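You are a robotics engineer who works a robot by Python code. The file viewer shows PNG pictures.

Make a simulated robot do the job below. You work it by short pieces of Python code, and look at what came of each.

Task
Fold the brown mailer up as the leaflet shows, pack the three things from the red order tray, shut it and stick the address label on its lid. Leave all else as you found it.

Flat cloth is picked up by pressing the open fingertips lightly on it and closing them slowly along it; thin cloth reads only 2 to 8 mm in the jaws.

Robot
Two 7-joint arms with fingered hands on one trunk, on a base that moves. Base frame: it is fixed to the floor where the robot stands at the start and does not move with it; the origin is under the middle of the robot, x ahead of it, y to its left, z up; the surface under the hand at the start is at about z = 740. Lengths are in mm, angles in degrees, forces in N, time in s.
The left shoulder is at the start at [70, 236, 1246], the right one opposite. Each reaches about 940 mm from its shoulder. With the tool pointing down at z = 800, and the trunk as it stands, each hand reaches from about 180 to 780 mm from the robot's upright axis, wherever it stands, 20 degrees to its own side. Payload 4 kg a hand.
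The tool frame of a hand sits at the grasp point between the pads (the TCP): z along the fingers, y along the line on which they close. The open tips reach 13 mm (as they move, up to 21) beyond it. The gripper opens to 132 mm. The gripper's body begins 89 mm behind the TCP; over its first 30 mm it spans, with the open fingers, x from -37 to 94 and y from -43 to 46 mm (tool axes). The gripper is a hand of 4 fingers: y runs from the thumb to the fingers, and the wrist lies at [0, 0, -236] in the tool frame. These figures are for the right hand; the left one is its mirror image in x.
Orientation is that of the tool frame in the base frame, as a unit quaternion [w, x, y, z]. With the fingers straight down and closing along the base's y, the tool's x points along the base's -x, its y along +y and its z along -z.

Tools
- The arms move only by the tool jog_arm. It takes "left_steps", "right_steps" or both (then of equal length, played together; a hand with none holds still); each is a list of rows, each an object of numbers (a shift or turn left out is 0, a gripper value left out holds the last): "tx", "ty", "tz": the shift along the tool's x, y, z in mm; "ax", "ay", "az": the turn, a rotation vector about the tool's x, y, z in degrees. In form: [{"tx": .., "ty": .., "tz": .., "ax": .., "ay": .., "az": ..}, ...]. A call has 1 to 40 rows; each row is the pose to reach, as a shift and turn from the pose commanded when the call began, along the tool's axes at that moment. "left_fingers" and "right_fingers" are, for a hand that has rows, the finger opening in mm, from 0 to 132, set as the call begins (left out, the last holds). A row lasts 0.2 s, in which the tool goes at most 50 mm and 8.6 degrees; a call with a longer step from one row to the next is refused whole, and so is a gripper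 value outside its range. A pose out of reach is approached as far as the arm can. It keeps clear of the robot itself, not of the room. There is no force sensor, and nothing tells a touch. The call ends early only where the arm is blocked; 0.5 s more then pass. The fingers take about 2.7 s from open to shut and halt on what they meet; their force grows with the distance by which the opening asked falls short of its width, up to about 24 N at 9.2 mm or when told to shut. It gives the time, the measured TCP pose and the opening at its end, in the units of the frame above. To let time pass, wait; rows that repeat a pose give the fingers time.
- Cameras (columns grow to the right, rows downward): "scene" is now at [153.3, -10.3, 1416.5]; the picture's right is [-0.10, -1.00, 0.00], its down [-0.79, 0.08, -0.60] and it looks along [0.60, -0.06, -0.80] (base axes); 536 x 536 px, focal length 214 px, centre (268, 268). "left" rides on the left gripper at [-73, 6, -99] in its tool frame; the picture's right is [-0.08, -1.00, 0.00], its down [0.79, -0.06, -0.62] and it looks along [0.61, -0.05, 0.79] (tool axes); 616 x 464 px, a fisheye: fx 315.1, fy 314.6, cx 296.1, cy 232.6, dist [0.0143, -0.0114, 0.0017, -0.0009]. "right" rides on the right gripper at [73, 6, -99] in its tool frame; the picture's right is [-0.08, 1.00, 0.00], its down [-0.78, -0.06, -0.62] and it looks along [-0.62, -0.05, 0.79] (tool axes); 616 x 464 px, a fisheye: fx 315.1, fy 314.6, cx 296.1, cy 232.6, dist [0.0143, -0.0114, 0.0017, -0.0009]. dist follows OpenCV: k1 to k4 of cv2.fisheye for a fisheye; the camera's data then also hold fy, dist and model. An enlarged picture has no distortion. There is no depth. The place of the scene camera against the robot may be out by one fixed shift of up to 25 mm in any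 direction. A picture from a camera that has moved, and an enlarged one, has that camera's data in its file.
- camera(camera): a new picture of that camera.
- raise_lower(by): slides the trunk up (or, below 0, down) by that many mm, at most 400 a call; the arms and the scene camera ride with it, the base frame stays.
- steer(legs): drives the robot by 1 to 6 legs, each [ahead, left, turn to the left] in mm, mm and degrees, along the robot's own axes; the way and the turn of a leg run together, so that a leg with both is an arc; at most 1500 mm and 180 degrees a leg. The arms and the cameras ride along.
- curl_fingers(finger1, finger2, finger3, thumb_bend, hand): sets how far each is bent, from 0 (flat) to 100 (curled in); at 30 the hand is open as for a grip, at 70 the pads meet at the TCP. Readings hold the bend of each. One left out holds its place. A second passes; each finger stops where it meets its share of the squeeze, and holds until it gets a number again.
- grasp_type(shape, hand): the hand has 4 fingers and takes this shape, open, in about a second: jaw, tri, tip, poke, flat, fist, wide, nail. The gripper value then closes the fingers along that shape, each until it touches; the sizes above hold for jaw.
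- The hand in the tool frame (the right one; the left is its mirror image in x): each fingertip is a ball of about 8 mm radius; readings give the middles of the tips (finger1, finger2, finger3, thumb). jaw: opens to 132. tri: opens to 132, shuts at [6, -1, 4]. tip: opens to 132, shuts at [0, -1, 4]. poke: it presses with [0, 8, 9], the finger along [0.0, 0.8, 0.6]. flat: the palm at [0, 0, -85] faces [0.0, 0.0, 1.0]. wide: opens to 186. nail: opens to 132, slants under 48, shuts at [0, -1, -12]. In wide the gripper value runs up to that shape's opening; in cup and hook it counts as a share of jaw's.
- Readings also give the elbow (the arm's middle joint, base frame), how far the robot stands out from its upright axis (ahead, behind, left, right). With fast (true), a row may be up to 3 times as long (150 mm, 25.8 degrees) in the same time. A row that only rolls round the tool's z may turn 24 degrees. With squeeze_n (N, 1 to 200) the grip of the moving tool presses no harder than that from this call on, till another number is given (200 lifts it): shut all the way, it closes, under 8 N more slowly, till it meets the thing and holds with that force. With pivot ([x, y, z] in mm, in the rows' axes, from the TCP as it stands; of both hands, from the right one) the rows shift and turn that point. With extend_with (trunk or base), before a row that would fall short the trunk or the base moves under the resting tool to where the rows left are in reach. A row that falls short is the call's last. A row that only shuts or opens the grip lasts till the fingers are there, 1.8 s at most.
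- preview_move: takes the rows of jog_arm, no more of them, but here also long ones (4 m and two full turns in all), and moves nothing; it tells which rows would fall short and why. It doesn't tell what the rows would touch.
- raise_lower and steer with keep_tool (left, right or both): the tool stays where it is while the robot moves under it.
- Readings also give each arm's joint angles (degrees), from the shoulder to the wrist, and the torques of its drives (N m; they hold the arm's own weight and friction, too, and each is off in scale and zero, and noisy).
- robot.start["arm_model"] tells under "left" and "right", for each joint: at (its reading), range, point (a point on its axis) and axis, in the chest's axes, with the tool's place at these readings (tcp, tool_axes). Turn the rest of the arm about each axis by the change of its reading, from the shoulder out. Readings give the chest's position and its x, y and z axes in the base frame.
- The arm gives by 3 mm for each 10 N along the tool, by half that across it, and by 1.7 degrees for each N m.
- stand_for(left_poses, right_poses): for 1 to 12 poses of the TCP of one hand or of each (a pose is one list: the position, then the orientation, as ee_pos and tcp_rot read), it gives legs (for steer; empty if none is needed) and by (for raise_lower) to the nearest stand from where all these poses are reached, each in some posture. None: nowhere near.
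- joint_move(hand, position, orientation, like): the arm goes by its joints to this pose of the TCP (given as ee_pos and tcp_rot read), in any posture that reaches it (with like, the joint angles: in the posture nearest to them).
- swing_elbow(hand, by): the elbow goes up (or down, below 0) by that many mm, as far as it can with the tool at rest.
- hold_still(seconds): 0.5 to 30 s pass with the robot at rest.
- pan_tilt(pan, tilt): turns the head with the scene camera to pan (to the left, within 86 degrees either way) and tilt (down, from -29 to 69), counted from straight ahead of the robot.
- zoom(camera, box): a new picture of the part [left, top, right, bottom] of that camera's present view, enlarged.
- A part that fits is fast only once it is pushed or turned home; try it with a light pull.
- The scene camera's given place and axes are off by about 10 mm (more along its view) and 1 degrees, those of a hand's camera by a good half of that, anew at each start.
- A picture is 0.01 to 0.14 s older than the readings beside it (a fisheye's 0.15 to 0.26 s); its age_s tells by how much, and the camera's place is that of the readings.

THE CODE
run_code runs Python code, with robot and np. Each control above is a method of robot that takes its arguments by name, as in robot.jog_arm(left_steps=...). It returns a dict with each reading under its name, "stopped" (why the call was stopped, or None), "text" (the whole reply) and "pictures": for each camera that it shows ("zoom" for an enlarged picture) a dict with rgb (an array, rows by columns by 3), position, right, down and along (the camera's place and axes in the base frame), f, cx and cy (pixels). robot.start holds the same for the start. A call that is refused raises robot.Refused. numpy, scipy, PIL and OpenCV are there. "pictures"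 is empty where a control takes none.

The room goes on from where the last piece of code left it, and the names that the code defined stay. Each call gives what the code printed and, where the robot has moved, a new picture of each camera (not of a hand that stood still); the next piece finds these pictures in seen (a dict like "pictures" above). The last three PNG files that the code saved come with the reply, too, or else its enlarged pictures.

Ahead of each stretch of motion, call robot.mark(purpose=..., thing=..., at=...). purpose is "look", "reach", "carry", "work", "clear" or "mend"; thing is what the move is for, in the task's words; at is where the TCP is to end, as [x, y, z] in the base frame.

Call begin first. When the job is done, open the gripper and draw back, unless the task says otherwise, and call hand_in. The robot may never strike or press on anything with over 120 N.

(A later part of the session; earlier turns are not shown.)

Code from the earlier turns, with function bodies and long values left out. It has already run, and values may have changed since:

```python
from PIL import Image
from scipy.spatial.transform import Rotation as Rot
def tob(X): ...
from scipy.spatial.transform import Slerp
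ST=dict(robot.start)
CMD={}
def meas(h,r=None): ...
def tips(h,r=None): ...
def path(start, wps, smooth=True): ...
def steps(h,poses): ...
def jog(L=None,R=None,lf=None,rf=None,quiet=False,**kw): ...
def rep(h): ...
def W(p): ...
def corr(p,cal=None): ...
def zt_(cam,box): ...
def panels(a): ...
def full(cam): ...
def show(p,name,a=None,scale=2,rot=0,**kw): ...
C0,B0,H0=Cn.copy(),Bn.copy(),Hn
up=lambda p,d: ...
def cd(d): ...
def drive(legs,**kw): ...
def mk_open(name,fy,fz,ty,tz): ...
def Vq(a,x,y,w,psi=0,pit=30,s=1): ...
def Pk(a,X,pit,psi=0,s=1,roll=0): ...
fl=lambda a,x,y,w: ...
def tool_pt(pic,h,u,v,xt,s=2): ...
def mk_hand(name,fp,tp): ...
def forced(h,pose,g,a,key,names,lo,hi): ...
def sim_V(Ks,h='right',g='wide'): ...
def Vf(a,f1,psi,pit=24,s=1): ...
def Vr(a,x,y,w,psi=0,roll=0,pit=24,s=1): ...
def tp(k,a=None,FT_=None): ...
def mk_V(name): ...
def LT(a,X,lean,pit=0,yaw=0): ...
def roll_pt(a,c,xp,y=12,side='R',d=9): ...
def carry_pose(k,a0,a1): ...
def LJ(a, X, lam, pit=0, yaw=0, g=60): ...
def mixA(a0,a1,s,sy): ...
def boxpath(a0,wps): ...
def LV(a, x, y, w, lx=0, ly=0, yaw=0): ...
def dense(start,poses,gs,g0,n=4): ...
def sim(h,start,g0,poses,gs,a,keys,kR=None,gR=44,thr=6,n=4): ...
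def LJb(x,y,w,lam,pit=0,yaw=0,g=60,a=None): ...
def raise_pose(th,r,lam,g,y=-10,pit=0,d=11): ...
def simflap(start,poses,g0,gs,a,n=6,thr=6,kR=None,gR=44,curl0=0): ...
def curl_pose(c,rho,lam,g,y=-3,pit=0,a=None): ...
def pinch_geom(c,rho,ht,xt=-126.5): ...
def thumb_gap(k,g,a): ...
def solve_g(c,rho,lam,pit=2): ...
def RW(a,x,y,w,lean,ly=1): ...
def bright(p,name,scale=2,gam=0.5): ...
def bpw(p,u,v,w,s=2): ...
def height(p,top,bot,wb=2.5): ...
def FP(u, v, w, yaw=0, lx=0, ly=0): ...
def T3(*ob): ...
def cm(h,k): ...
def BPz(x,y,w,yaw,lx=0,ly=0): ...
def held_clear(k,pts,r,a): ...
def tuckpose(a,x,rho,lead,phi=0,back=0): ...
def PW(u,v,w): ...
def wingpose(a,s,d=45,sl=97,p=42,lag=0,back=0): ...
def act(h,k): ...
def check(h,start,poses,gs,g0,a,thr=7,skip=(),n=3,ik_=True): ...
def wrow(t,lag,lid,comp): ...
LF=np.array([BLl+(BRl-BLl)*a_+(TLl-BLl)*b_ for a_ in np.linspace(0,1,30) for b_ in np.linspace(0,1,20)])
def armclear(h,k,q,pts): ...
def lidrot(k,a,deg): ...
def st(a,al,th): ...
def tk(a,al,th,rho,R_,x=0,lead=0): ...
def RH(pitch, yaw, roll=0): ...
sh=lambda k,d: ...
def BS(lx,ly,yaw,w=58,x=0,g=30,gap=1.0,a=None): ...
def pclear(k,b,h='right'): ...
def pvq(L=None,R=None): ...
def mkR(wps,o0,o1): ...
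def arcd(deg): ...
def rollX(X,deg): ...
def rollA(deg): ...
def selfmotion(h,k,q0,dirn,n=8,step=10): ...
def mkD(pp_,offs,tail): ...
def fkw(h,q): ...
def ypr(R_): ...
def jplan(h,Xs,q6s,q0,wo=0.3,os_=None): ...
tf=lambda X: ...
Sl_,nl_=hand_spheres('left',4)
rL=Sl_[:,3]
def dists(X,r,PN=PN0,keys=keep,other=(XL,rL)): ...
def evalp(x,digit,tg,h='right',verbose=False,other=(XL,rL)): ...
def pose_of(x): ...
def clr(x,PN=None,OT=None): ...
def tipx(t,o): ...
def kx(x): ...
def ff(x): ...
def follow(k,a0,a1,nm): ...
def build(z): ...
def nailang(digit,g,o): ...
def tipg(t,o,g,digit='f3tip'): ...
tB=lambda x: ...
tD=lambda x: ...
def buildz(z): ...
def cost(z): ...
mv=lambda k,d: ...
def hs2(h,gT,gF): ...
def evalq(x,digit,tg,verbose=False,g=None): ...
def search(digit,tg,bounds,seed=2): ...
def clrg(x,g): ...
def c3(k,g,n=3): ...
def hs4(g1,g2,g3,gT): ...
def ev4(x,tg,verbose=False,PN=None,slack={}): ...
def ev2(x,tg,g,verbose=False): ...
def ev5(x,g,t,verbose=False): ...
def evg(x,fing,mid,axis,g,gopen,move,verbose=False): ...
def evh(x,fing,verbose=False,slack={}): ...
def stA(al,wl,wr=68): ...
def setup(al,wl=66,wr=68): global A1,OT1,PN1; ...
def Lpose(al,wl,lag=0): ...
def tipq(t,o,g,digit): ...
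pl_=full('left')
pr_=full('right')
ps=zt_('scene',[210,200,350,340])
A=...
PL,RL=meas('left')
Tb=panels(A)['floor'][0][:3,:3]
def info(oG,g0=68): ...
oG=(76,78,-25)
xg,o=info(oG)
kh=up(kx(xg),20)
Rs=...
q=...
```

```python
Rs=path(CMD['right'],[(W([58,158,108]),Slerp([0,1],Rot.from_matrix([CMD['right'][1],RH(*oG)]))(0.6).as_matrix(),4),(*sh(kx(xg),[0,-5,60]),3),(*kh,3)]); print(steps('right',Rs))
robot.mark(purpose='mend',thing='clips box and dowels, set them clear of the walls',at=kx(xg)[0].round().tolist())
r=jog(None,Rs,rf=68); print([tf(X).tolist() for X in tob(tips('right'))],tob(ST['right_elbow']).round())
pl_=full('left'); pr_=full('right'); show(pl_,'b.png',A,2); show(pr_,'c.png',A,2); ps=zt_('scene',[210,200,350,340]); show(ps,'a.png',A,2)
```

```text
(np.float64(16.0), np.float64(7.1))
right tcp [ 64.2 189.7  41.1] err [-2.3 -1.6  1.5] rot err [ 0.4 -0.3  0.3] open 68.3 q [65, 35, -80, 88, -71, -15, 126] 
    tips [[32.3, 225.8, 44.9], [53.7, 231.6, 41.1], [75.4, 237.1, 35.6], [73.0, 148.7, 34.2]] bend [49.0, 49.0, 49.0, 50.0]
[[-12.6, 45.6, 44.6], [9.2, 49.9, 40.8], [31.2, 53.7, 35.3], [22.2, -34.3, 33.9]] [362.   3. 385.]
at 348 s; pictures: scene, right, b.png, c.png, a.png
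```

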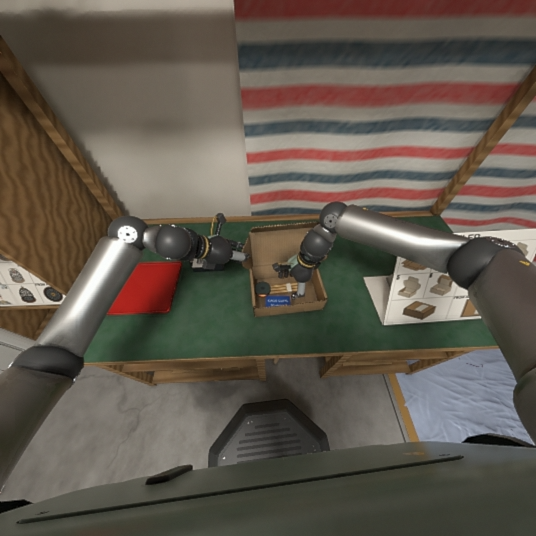

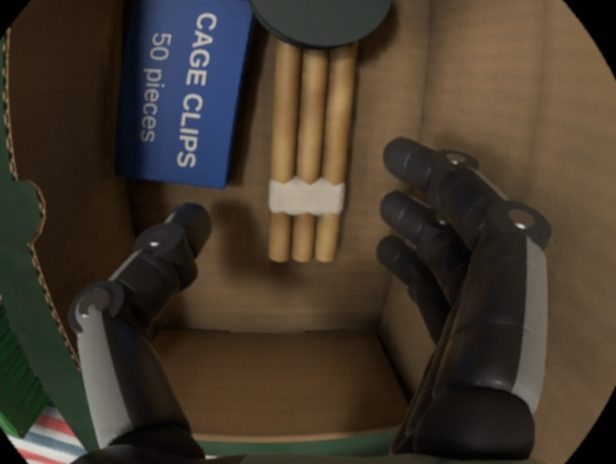

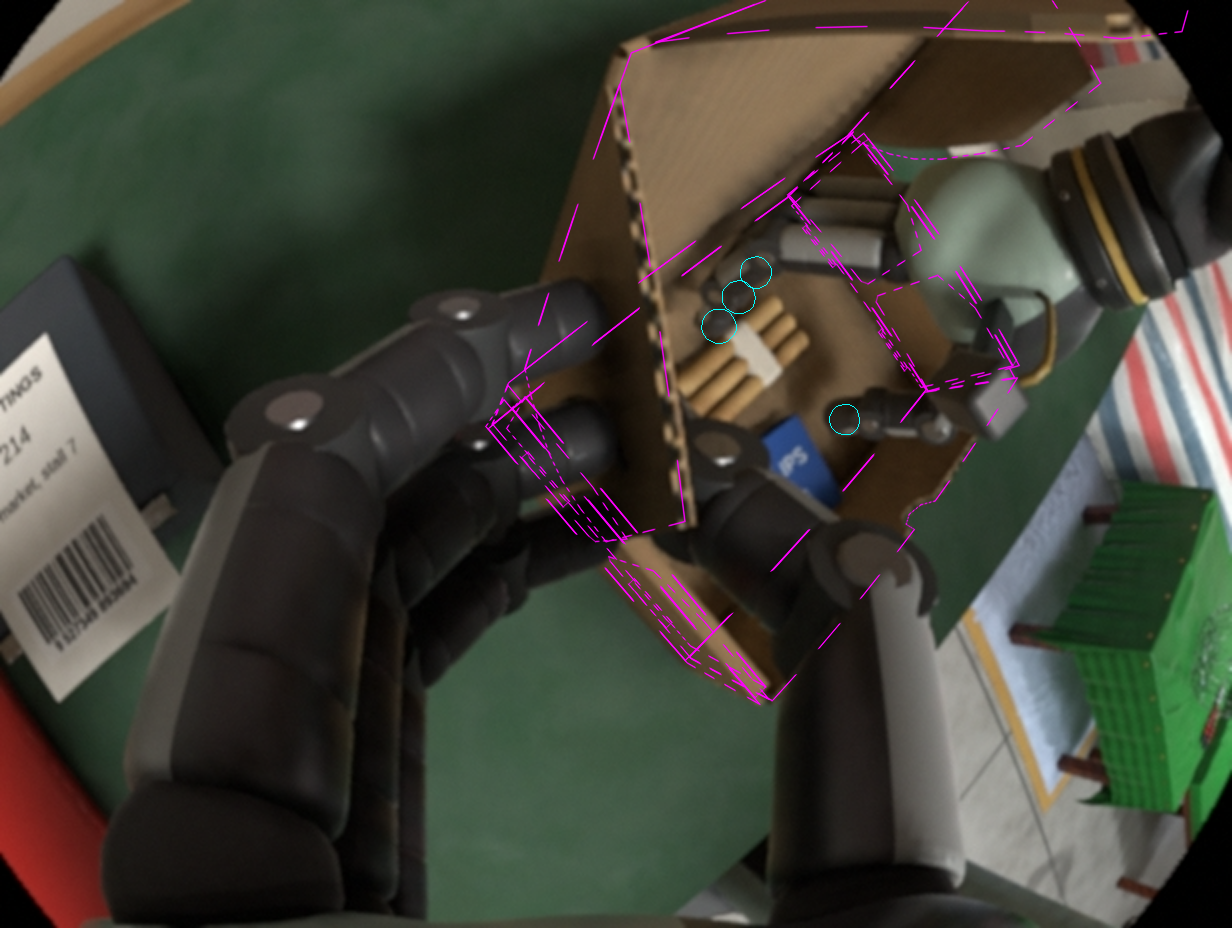

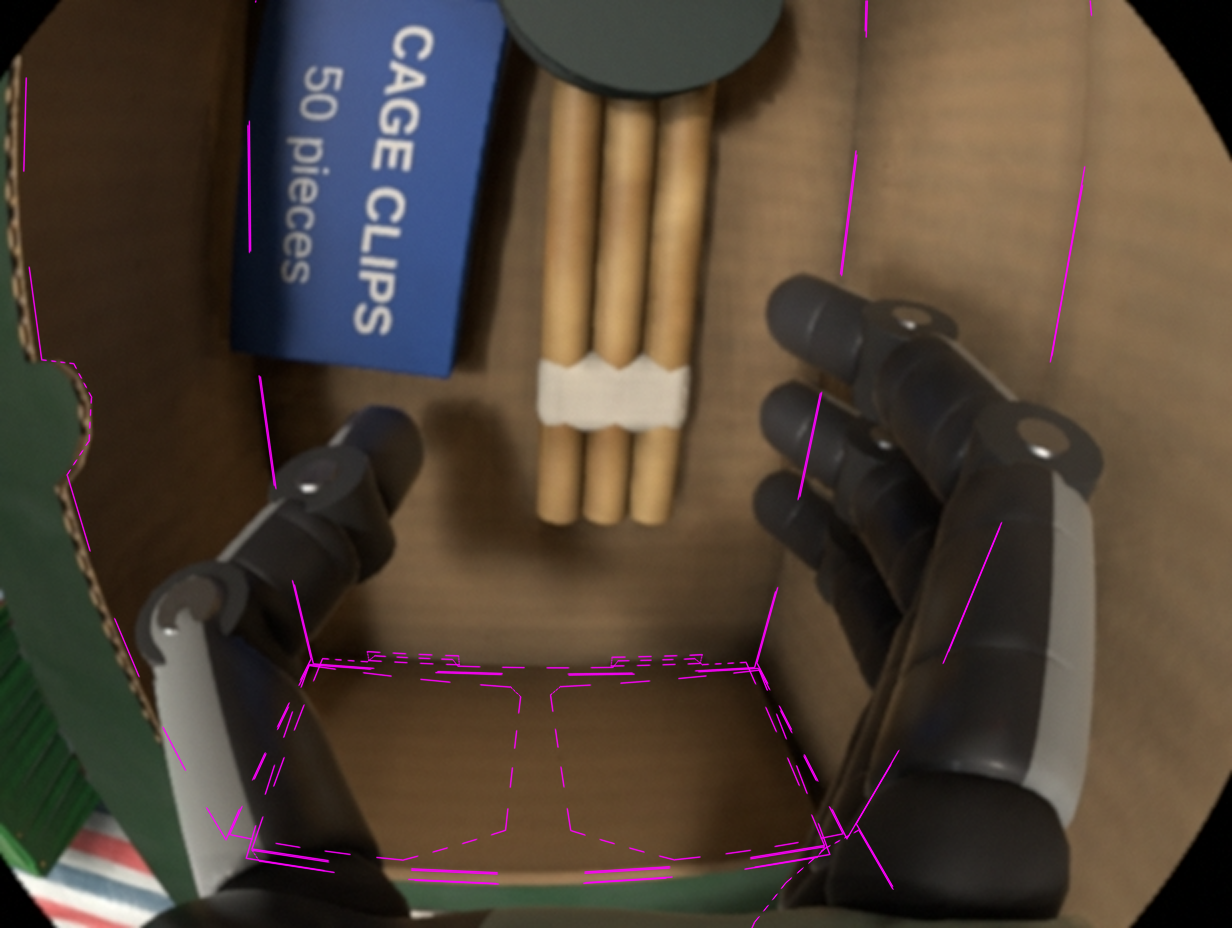

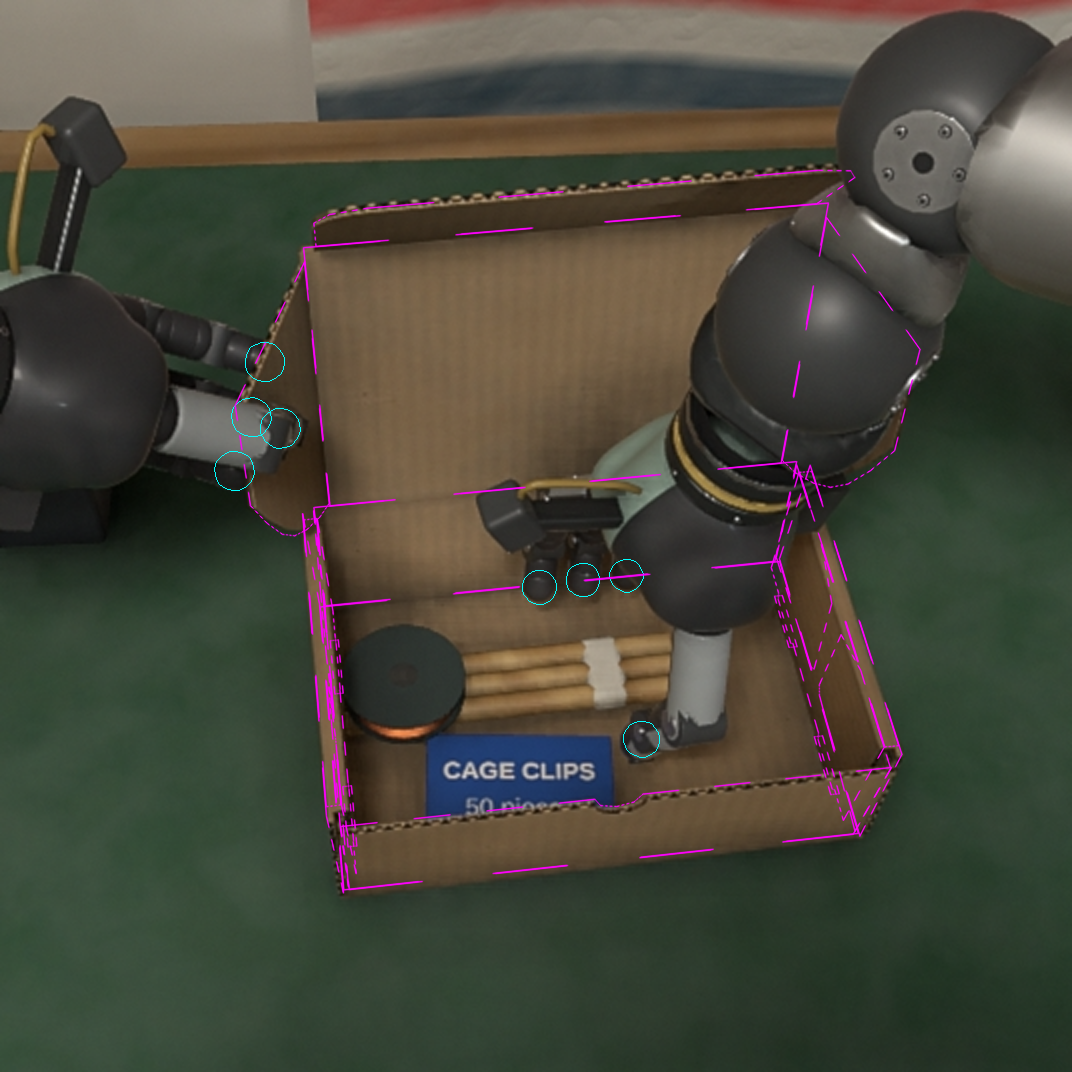

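```python
ps=zt_('scene',[210,200,350,340]); show(ps,'s.png',scale=1.5)
pr=full('right'); show(pr,'r.png',scale=2)
rep('right'); rep('left')
print(tf(tips('right')))
print(ST['right_gripper_width'])
```

```text
right tcp [ 64.2 189.7  41.1] err [-2.3 -1.6  1.5] rot err [ 0.4 -0.3  0.3] open 68.3 q [65, 35, -80, 88, -71, -15, 126] 
    tips [[32.3, 225.8, 44.9], [53.7, 231.6, 41.1], [75.4, 237.1, 35.6], [73.0, 148.7, 34.2]] bend [49.0, 49.0, 49.0, 50.0]
left tcp [-90.6 225.1 175.6] err [-5.2  2.3 -0.9] rot err [0.3 0.4 0.2] open 0.1 q [37, 27, -31, 102, -72, -31, 172] 
    tips [[-84.2, 245.5, 186.3], [-90.4, 227.4, 173.1], [-98.0, 209.7, 160.6], [-78.4, 220.4, 173.9]] bend [71.0, 73.0, 75.0, 70.0]
[[ 640.6 -385.1  785.8]
 [ 652.4 -403.9  782. ]
 [ 663.9 -423.1  776.5]
 [ 578.5 -446.3  775.1]]
68.3
at 348 s; pictures: s.png, r.png
```

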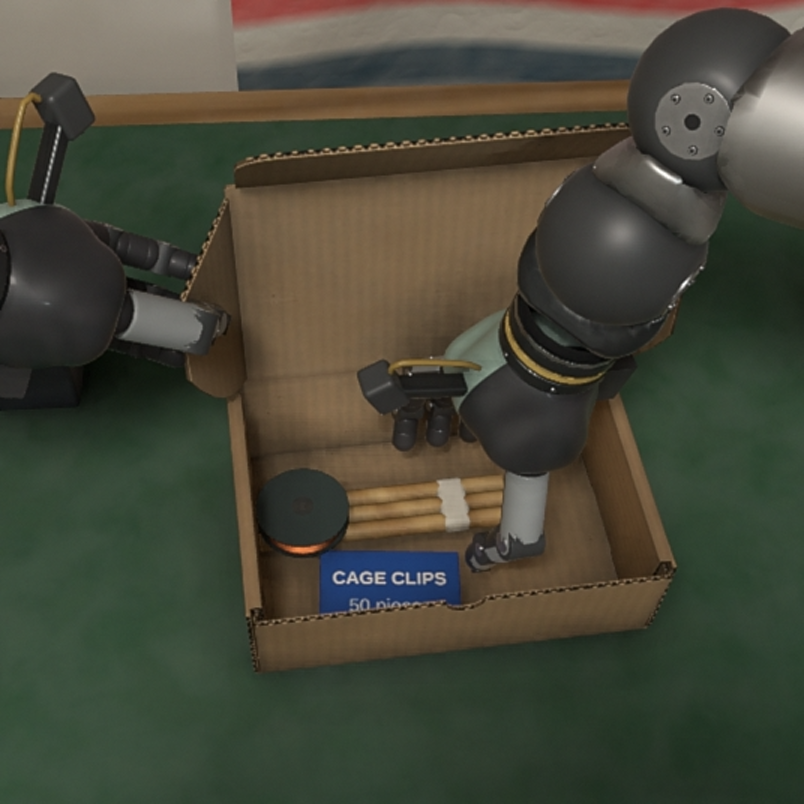

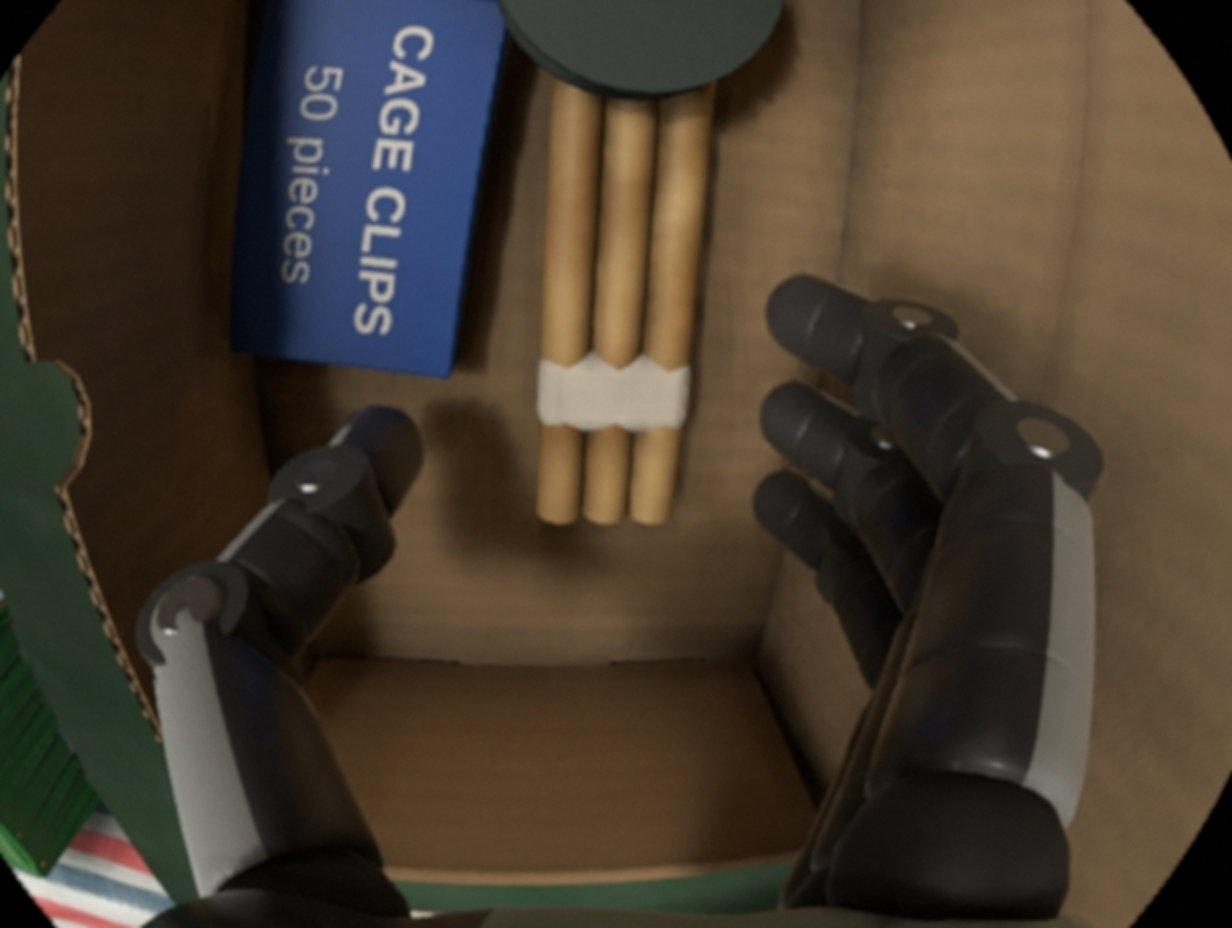

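```python
print(tf(tob(tips('right'))))
k0=CMD['right']; k1=mv(k0,(0,1,-21)); k2=mv(k1,(-5,1,0)); k3=mv(k1,(-10,9,0))
R=path(k0,[(*k1,4),(*k2,2),(*k3,4)])
print(steps('right',R),pvq(None,R)); print([c3(k,68) for k in (k1,k3)])
```

```text
[[-12.6  45.6  44.6]
 [  9.2  49.9  40.8]
 [ 31.2  53.7  35.3]
 [ 22.2 -34.3  33.9]]
(np.float64(8.2), np.float64(0.0)) every row is in reach
[[(8, 'B', 'f31'), (13, 'tuck', 'wrist'), (15, 'lid', 'f32')], [(-1, 'B', 'f31'), (4, 'tuck', 'wrist'), (6, 'lid', 'f32')]]
at 348 s; pictures: scene
```

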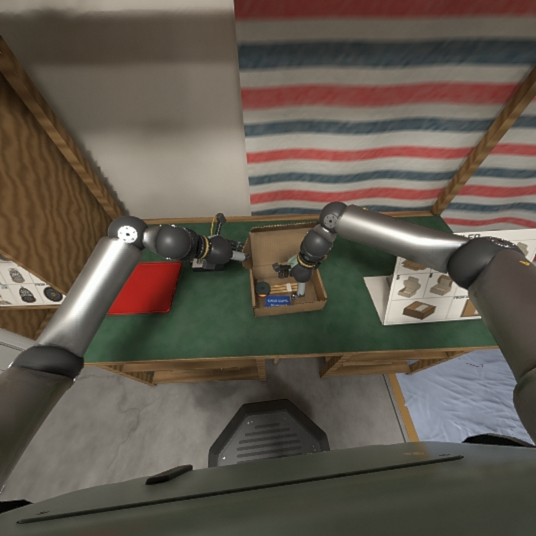

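```python
k3=mv(k1,(-10,7,0))
R=path(k0,[(*k1,4),(*k2,2),(*k3,4)])
robot.mark(purpose='mend',thing='cage clips box: nudge it clear of the front wall',at=k3[0].tolist())
r=jog(None,R)
print(tf(tob(tips('right'))))
ps=zt_('scene',[210,200,350,340]); show(ps,'s.png',scale=1.5)
pr=full('right'); show(pr,'r.png',scale=2)
```

```text
right tcp [ 54.2 196.6  20.7] err [-1.6 -2.   2.1] rot err [ 0.1 -0.3  0.2] open 68.1 q [64, 32, -80, 83, -69, -15, 124] 
    tips [[22.4, 232.6, 24.3], [43.8, 238.4, 20.4], [66.1, 240.8, 15.2], [62.4, 153.7, 13.7]] bend [49.0, 49.0, 50.0, 49.0]
[[-22.   53.2  24. ]
 [ -0.2  57.4  20.1]
 [ 22.2  58.1  14.9]
 [ 12.  -28.5  13.4]]
at 351 s; pictures: scene, right, s.png, r.png
```

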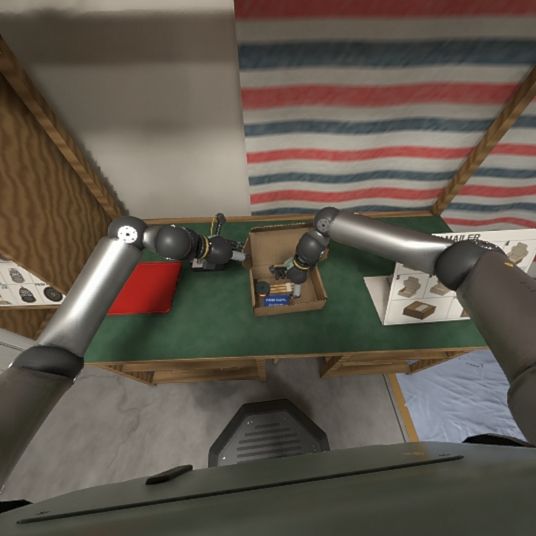

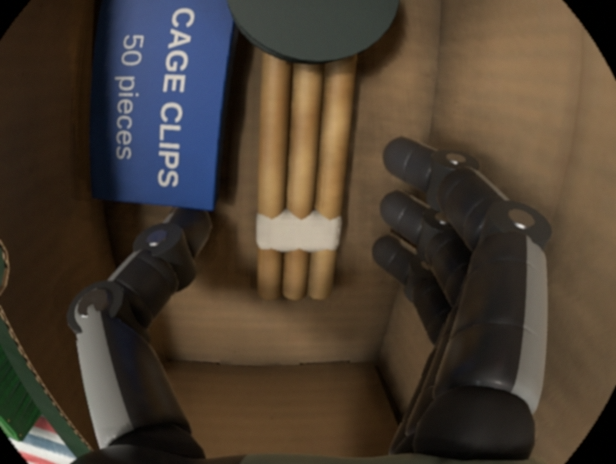

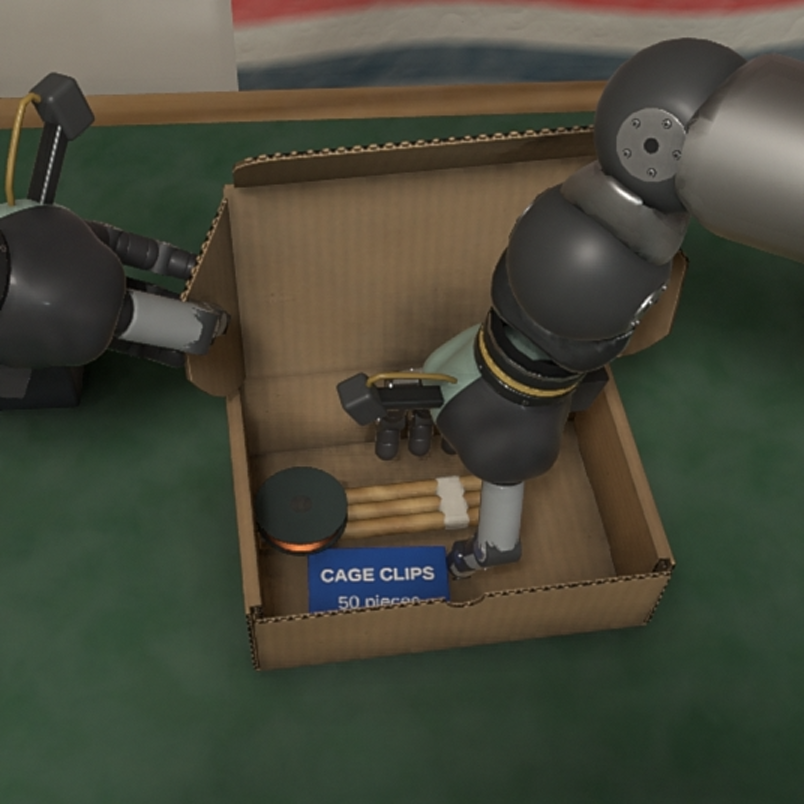

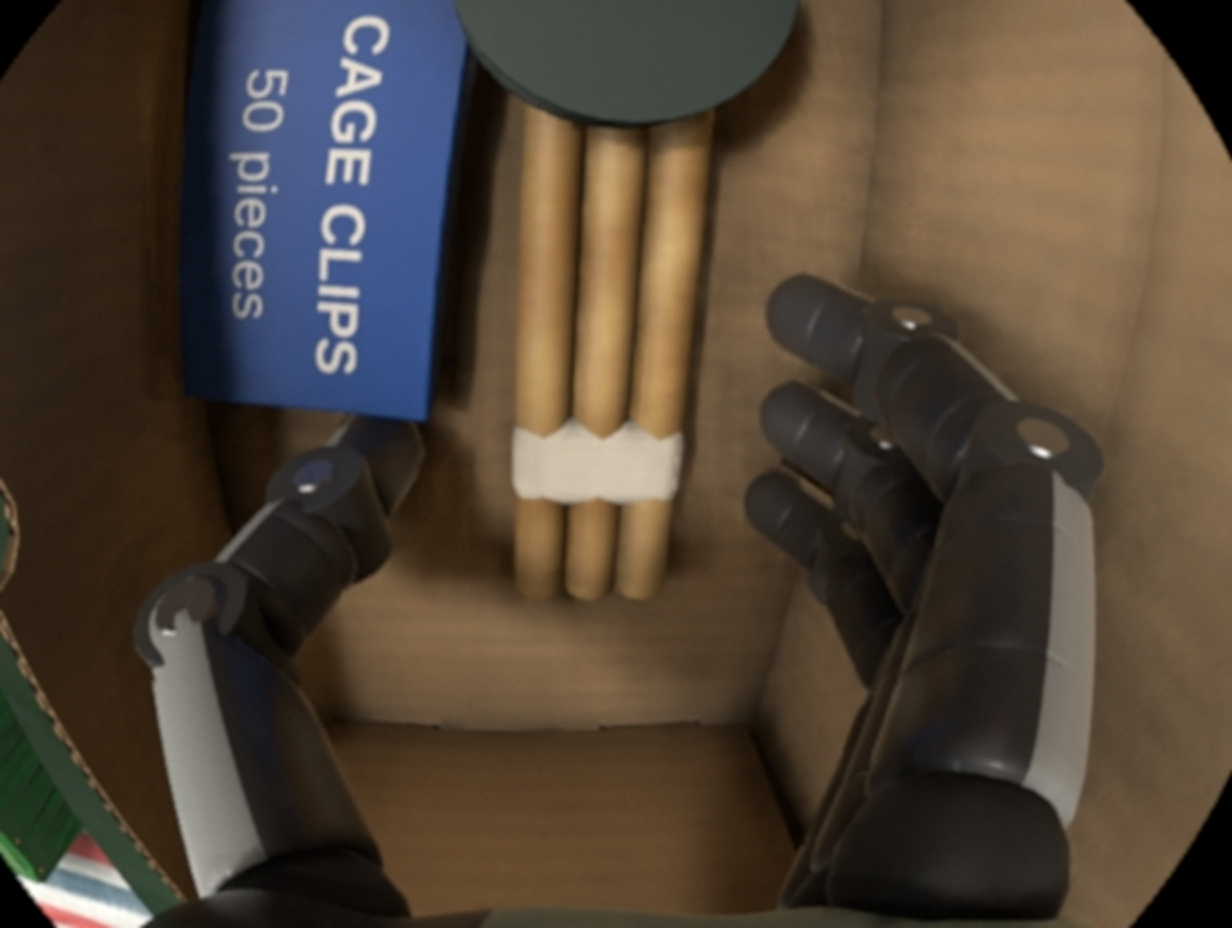

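```python
def S15(u,v): return ((u+.5)/1.5*2-.5,(v+.5)/1.5*2-.5)
X,res=T3((ps,*S15(446,547)),(pr,427,418)); print('BR',tf(np.array(X)),res)
for z in (15,20,25,30):
    print(z,'BR',tf(bpw(pr,427,418,z)),tf(bpw(ps,446,547,z,1.5)),'FR',tf(bpw(pr,185,393,z)),'Fmid',tf(bpw(pr,205,10,z)))
print('floor front crease',tf(bpw(pr,222,480,3)),tf(bpw(pr,243,540,3)),'back crease',tf(bpw(pr,865,250,3)),tf(bpw(pr,880,30,3)))
z=zt_('right',[40,0,260,260]); bright(z,'z.png') if False else None
im=z['rgb'].astype(float); im=255*(im/im.max())**0.55; Image.fromarray(im.astype(np.uint8)).save('z.png')
```

```text
BR [  5.  -17.   15.2] [0.2, 0.2]
15 BR [  4.9 -17.2  14.7] [  5.3 -16.6  14.7] FR [ -0.4 -72.8  14.7] Fmid [-81.5 -64.9  14.7]
20 BR [  3.  -16.3  19.7] [  4.5 -19.4  19.7] FR [ -2.1 -69.6  19.7] Fmid [-79.8 -62.   19.7]
25 BR [  1.1 -15.4  24.7] [  3.7 -22.1  24.7] FR [ -3.8 -66.4  24.7] Fmid [-78.1 -59.2  24.7]
30 BR [ -0.8 -14.5  29.7] [  2.9 -24.9  29.7] FR [ -5.5 -63.2  29.7] Fmid [-76.4 -56.3  29.7]
floor front crease [ 26.8 -74.    2.7] [ 44.2 -71.5   2.7] back crease [-35.4  77.4   2.7] [-87.8  75.6   2.7]
at 351 s; pictures: z.png
```

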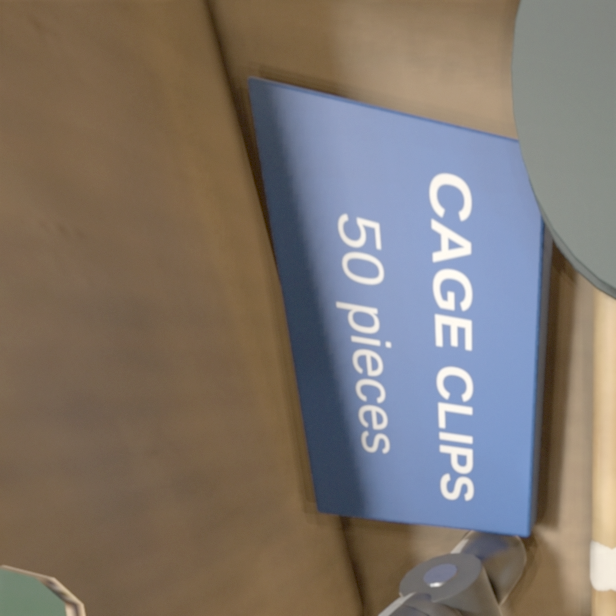

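```python
print('cam',tf(tob(corr(z)['position'])))
for nm,(u,v),w in [('crease',(210,3),3),('crease',(240,130),3),('crease',(343,520),3),('crease',(360,610),3),('FL',(248,77),15.3),('FR',(318,512),15.3),('BR',(530,536),15.3),('Bmid',(543,240),15.3),('Lback',(515,140),15.3)]:
    print(nm,tf(bpw(z,u,v,w,1)))
```

```text
cam [-41.1   4.  134.7]
crease [-100.8  -75.8    2.7]
crease [-81.8 -76.1   2.7]
crease [  7.  -74.1   2.7]
crease [ 38.7 -75.6   2.7]
FL [-86.  -64.8  15. ]
FR [  0.5 -72.8  15. ]
BR [  5.6 -16.6  15. ]
Bmid [-65.1 -10.5  15. ]
Lback [-81.5 -15.6  15. ]
at 351 s; pictures: none, as the robot has not moved
```

```python
P,R_=meas('right')
for g in (68,54,44,36,30):
    S,nm=hs2('right',g,g); X=tf(tob(P+S[:,:3]@R_.T)); print(g,[(n,X[i].tolist()) for i,n in enumerate(nm) if n in ('f1','f2','f3','th','thumb','f10','f20','f30','t0','th0')][:4])
print(nm)
```

```text
68 [('f10', [-21.2, 53.6, 29.9]), ('f10', [-20.2, 54.4, 35.1]), ('f10', [-19.2, 55.2, 40.3]), ('f20', [0.9, 57.4, 25.0])]
54 [('f10', [-20.4, 47.4, 29.1]), ('f10', [-19.5, 48.8, 34.2]), ('f10', [-18.6, 50.3, 39.3]), ('f20', [1.8, 51.1, 24.2])]
44 [('f10', [-19.7, 42.9, 28.5]), ('f10', [-18.9, 44.8, 33.5]), ('f10', [-18.2, 46.7, 38.5]), ('f20', [2.4, 46.6, 23.6])]
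36 [('f10', [-19.2, 39.3, 28.1]), ('f10', [-18.5, 41.6, 33.0]), ('f10', [-17.8, 43.9, 37.9]), ('f20', [2.9, 43.1, 23.1])]
30 [('f10', [-18.9, 36.7, 27.7]), ('f10', [-18.2, 39.2, 32.6]), ('f10', [-17.5, 41.8, 37.5]), ('f20', [3.3, 40.4, 22.8])]
['f1tip', 'f10', 'f10', 'f10', 'f11', 'f11', 'f11', 'f11', 'f12', 'f12', 'f12', 'f12', 'f2tip', 'f20', 'f20', 'f20', 'f21', 'f21', 'f21', 'f21', 'f22', 'f22', 'f22', 'f22', 'f3tip', 'f30', 'f30', 'f30', 'f31', 'f31', 'f31', 'f31', 'f32', 'f32', 'f32', 'f32', 'thtip', 'th0', 'th0', 'th0', 'th1', 'th1', 'th1', 'th1', 'th2', 'th2', 'th2', 'th2', 'palm', 'palm', 'palm', 'palm', 'palm', 'palm', 'palm', 'palm', 'palm', 'palm', 'palm', 'palm', 'palm', 'palm', 'palm', 'palm', 'palm', 'palm', 'neck', 'neck', 'wrist', 'wrist', 'wrist', 'cam', 'cam', 'cam', 'sidebox', 'sidebox']
at 351 s; pictures: none, as the robot has not moved
```

```python
for g in (68,54,44,36,30):
    S,nm=hs2('right',g,g); X=tf(tob(P+S[:,:3]@R_.T)); print(g,[(n,X[nm.index(n)].tolist()) for n in ('f1tip','f2tip','f3tip','thtip')])
k0=CMD['right']; k1=mv(k0,(2,-8,0.5)); k2=mv(k0,(-6,1,0.5))
R=path(k0,[(*k1,3),(*k2,5)],smooth=False); print(pvq(None,R),c3(k2,54))
```

```text
68 [('f1tip', [-22.2, 52.8, 24.8]), ('f2tip', [-0.1, 56.5, 19.9]), ('f3tip', [22.1, 60.3, 14.9]), ('thtip', [12.5, -27.7, 12.3])]
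54 [('f1tip', [-21.2, 45.9, 24.0]), ('f2tip', [0.9, 49.7, 19.1]), ('f3tip', [23.1, 53.4, 14.2]), ('thtip', [11.5, -20.7, 13.1])]
44 [('f1tip', [-20.5, 41.0, 23.5]), ('f2tip', [1.6, 44.7, 18.6]), ('f3tip', [23.8, 48.5, 13.7]), ('thtip', [10.7, -15.7, 13.7])]
36 [('f1tip', [-19.9, 37.1, 23.1]), ('f2tip', [2.2, 40.8, 18.2]), ('f3tip', [24.4, 44.5, 13.3]), ('thtip', [10.2, -11.7, 14.1])]
30 [('f1tip', [-19.5, 34.1, 22.8]), ('f2tip', [2.6, 37.8, 17.9]), ('f3tip', [24.8, 41.6, 13.0]), ('thtip', [9.7, -8.7, 14.4])]
every row is in reach [(4, 'B', 'f31'), (5, 'tuck', 'wrist'), (9, 'lid', 'f32')]
at 351 s; pictures: scene
```

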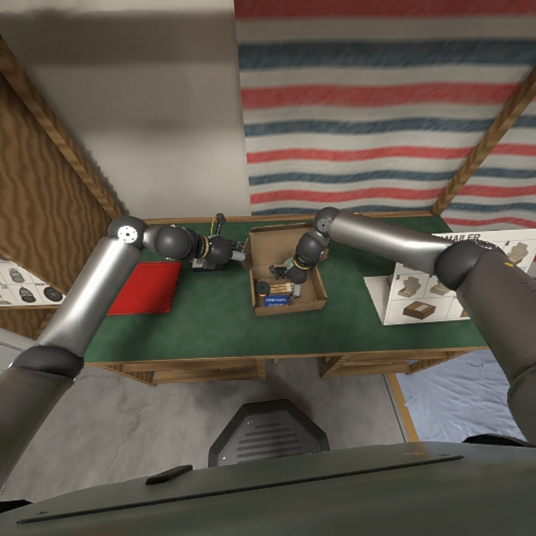

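```python
k1=mv(k0,(2,-8,-0.5)); k2=mv(k0,(-6,2,-0.8))
R=path(k0,[(*k1,3),(*k2,6)],smooth=False)
robot.mark(purpose='mend',thing='cage clips box: nudge it clear of the front wall',at=k2[0].tolist())
r=jog(None,R,rf=54)
print(tf(tob(tips('right'))))
ps=zt_('scene',[210,200,350,340]); show(ps,'s.png',scale=1.5)
z=zt_('right',[40,0,280,280]); bright(z,'z.png',scale=1.5,gam=0.55)
```

```text
right tcp [ 48.7 200.7  20.6] err [-1.1  0.6  2.8] rot err [-0.1 -0.5  0.4] open 57.3 q [64, 31, -82, 82, -69, -14, 124] 
    tips [[18.6, 229.7, 23.5], [39.8, 234.7, 19.7], [62.2, 238.4, 13.7], [57.2, 161.3, 13.6]] bend [54.0, 54.0, 54.0, 52.0]
[[-26.   50.6  23.2]
 [ -4.5  54.   19.4]
 [ 18.1  56.   13.4]
 [  7.3 -20.5  13.3]]
at 353 s; pictures: scene, right, s.png, z.png
```

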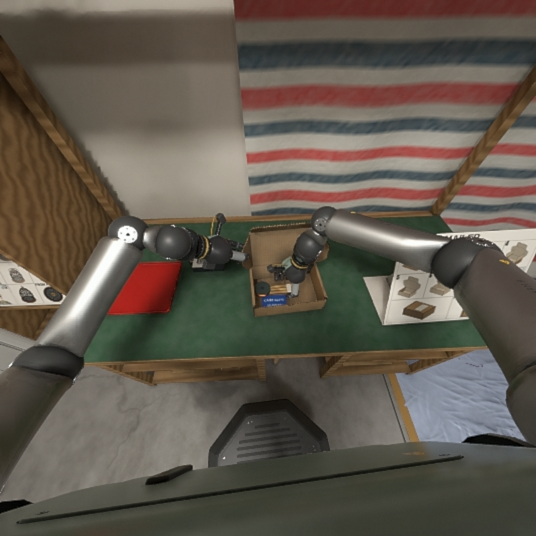

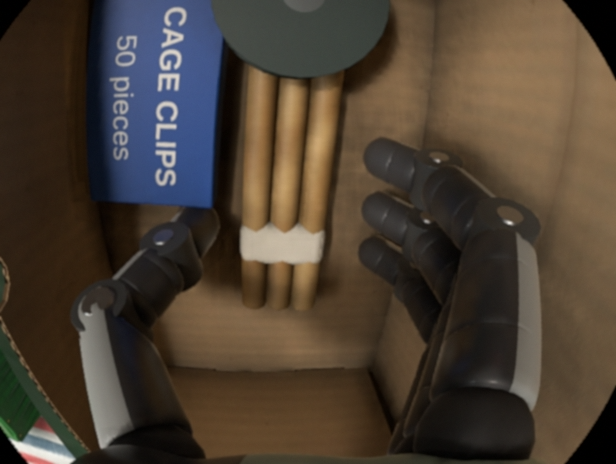

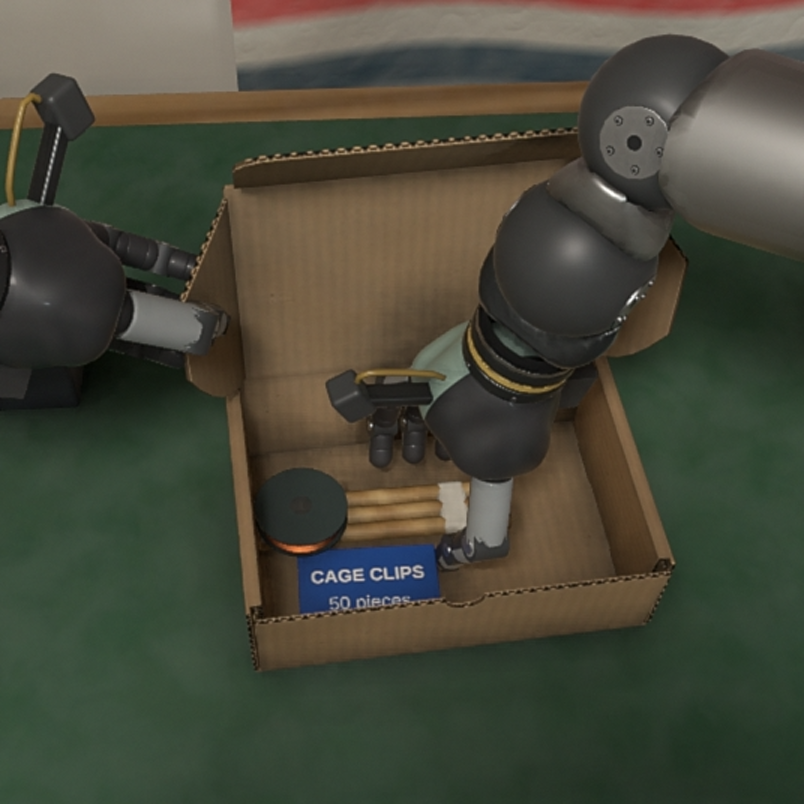

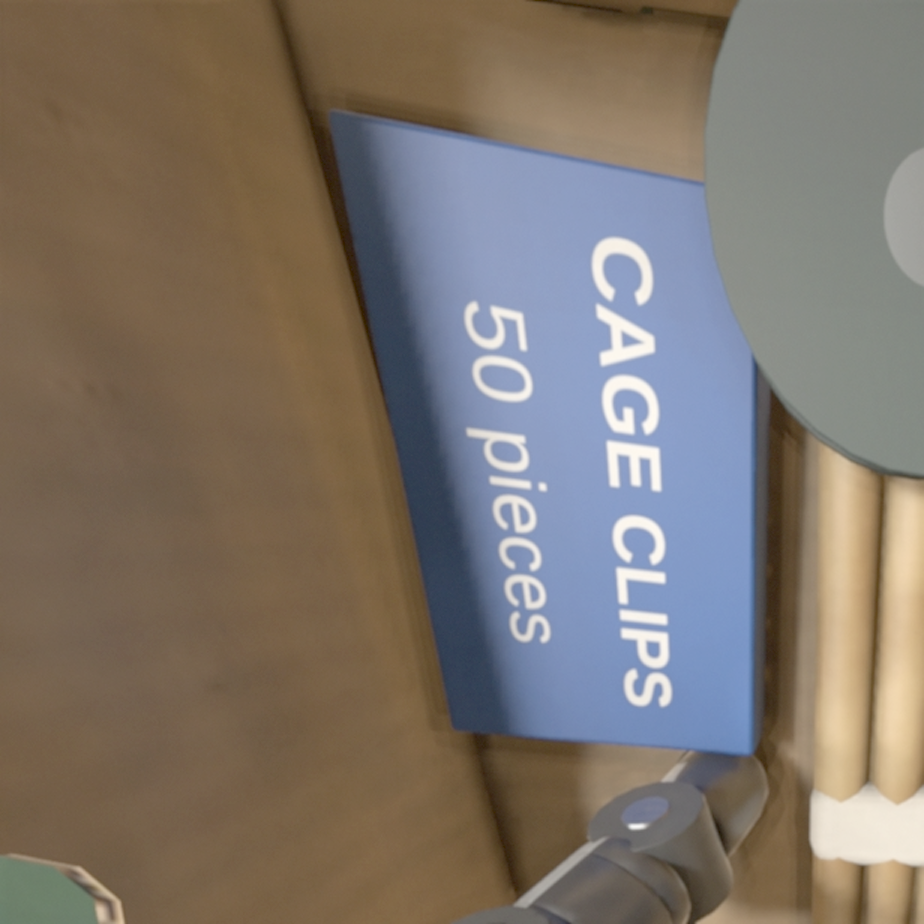

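```python
for nm,(u,v),w in [('crease',(275,5),3),('crease',(310,130),3),('crease',(474,740),3),('crease',(512,880),3),('FL',(329,110),15.3),('FR',(452,729),15.3),('BR',(752,754),15.3),('Bmid',(756,370),15.3),('Lback',(704,183),15.3),('left wall foot',(620,12),3),('dow front',(817,600),9),('dow front',(812,790),9)]:
    print(nm,tf(bpw(z,u,v,w,1.5)))
pr=full('right'); 
for u,v in [(240,245),(324,245),(252,308),(303,310)]: print(tf(bpw(pr,u,v,11,1)))
```

```text
crease [-106.   -76.8    2.7]
crease [-93.3 -76.5   2.7]
crease [  1.8 -75.2   2.7]
crease [ 36.8 -74.6   2.7]
FL [-91.2 -65.6  15. ]
FR [ -4.9 -71.   15. ]
BR [ -1.8 -14.9  15. ]
Bmid [-66.8 -11.2  15. ]
Lback [-88.5 -17.4  15. ]
left wall foot [-110.2  -30.2    2.7]
dow front [-31.6  -2.2   8.7]
dow front [ 8.6 -3.5  8.7]
[17.  -4.1 10.7]
[16.1 33.2 10.7]
[52.2  1.1 10.7]
[53.1 26.6 10.7]
at 353 s; pictures: none, as the robot has not moved
```

```python
k0=CMD['right']; k2=mv(k0,(-7,1.5,0))
R=path(k0,[(*k2,4)]); print(c3(k2,54))
robot.mark(purpose='mend',thing='cage clips box: nudge it clear of the front wall',at=k2[0].tolist())
r=jog(None,R)
print(tf(tob(tips('right'))))
ps=zt_('scene',[210,200,350,340]); show(ps,'s.png',scale=1.5)
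z=zt_('right',[40,0,280,280]); bright(z,'z.png',scale=1.5,gam=0.55)
```

```text
[(2, 'B', 'f31'), (2, 'tuck', 'wrist'), (6, 'lid', 'f32')]
right tcp [ 42.1 200.5  20.6] err [-0.6 -0.6  2.8] rot err [ 0.2 -0.6  0.2] open 52.1 q [64, 30, -82, 81, -69, -15, 124] 
    tips [[12.1, 229.5, 23.6], [33.3, 234.5, 19.8], [54.3, 239.7, 14.6], [48.8, 167.5, 13.1]] bend [54.0, 54.0, 54.0, 55.0]
[[-32.5  50.9  23.3]
 [-11.   54.2  19.5]
 [ 10.4  57.9  14.3]
 [ -0.5 -13.7  12.8]]
at 354 s; pictures: scene, right, s.png, z.png
```

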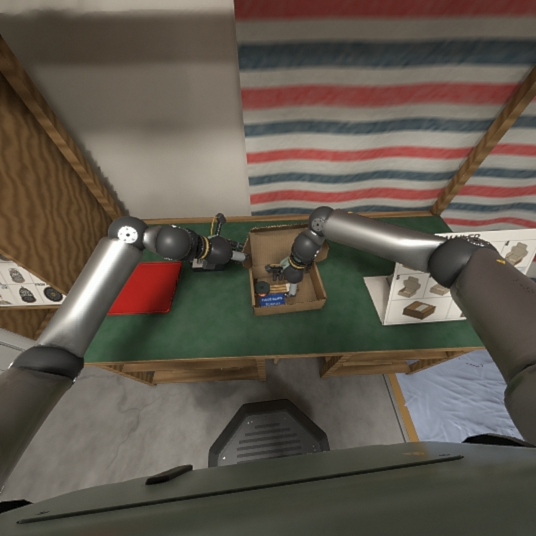

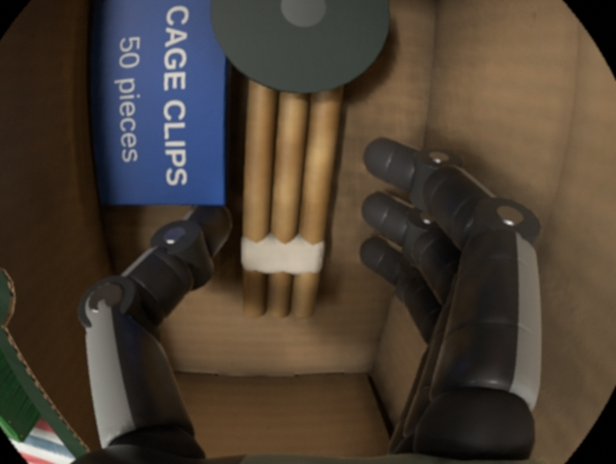

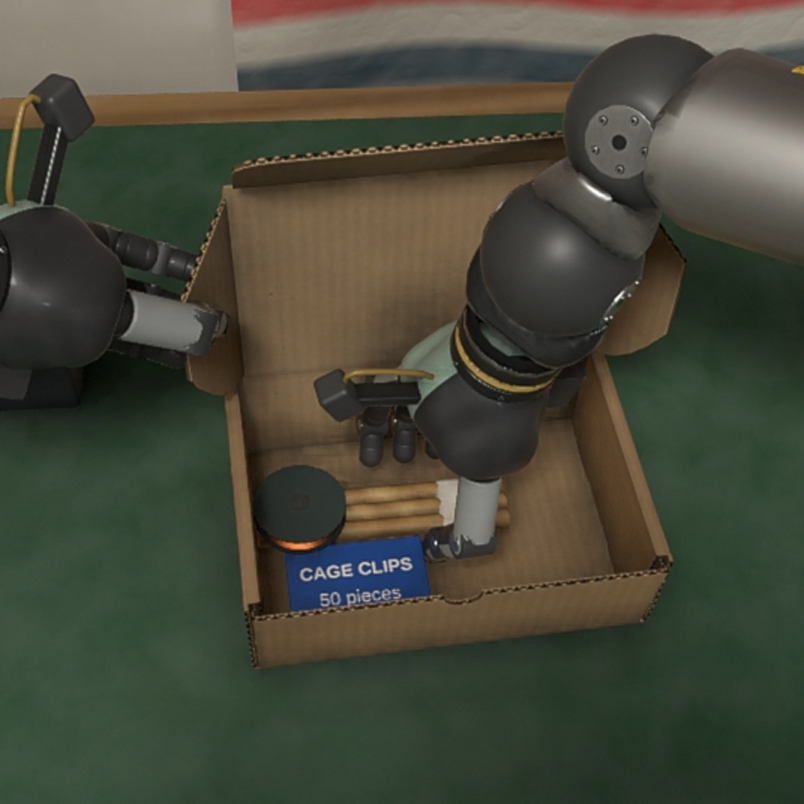

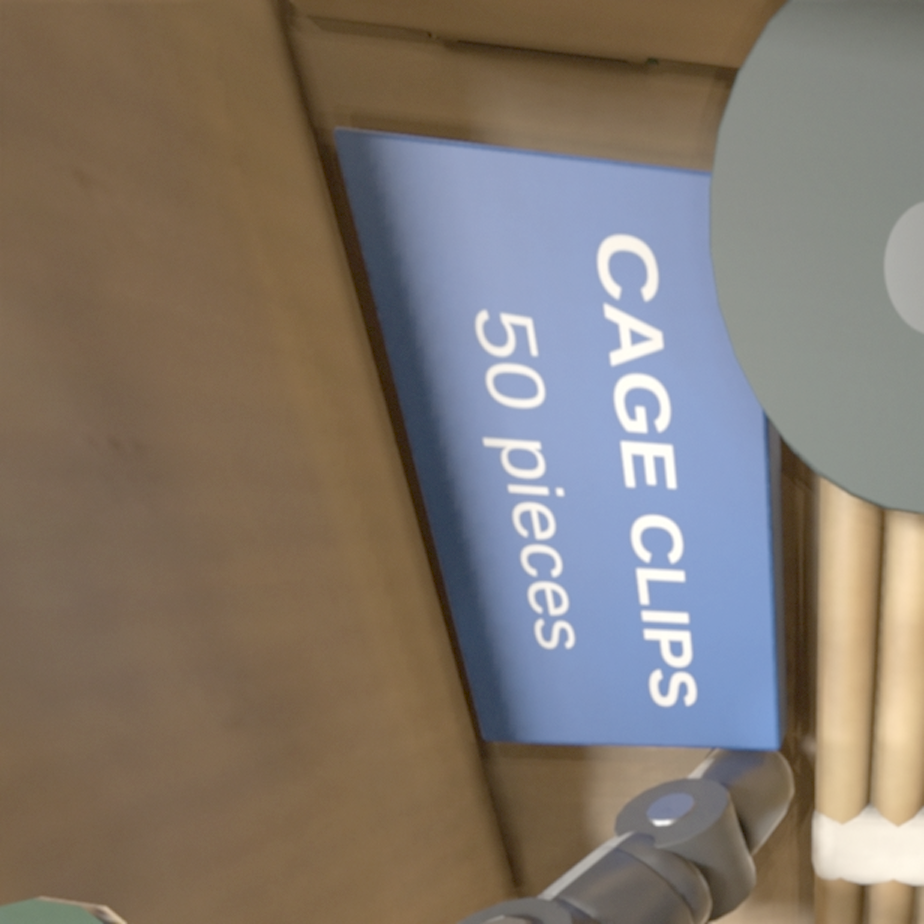

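```python
for nm,(u,v),w in [('crease',(290,20),3),('crease',(485,760),3),('crease',(515,880),3),('FL',(335,128),15.3),('FR',(481,740),15.3),('BR',(781,750),15.3),('Lback',(708,172),15.3),('left wall foot',(620,58),3),('dow front',(818,600),9),('dow front',(814,800),9)]:
    print(nm,tf(bpw(z,u,v,w,1.5)))
k0=CMD['right']; k1=mv(k0,(6,0,0)); k2=mv(k0,(11,-7,-1))
R=path(k0,[(*k1,2),(*k2,2)])
robot.mark(purpose='mend',thing='dowel bundle: draw it and the spool away from the left wall',at=k2[0].tolist())
r=jog(None,R,quiet=True)
r=jog(None,[k2],rf=26,squeeze_n=6)
print(tf(tob(tips('right'))))
pr=full('right'); show(pr,'r.png',scale=1.5)
```

```text
crease [-109.9  -73.2    2.7]
crease [ -0.  -71.9   2.7]
crease [ 30.2 -71.9   2.7]
FL [-94.8 -63.3  15. ]
FR [ -9.1 -64.2  15. ]
BR [-9.  -7.7 15. ]
Lback [-95.  -15.2  15. ]
left wall foot [-110.7  -29.2    2.7]
dow front [-37.5  -0.7   8.7]
dow front [ 4.7 -1.8  8.7]
right tcp [ 51.4 196.8  20.4] err [-2.7  1.9  3.6] rot err [ 0.3 -0.3  0.2] open 34.5 q [64, 32, -81, 83, -68, -15, 124] 
    tips [[23.1, 214.8, 22.4], [44.6, 221.5, 18.0], [68.0, 225.4, 12.9], [56.6, 172.9, 15.3]] bend [60.0, 60.0, 61.0, 60.0]
[[-22.6  35.4  22.1]
 [ -0.7  40.4  17.7]
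 [ 22.9  42.6  12.6]
 [  7.7  -8.9  15. ]]
at 357 s; pictures: scene, right, r.png
```

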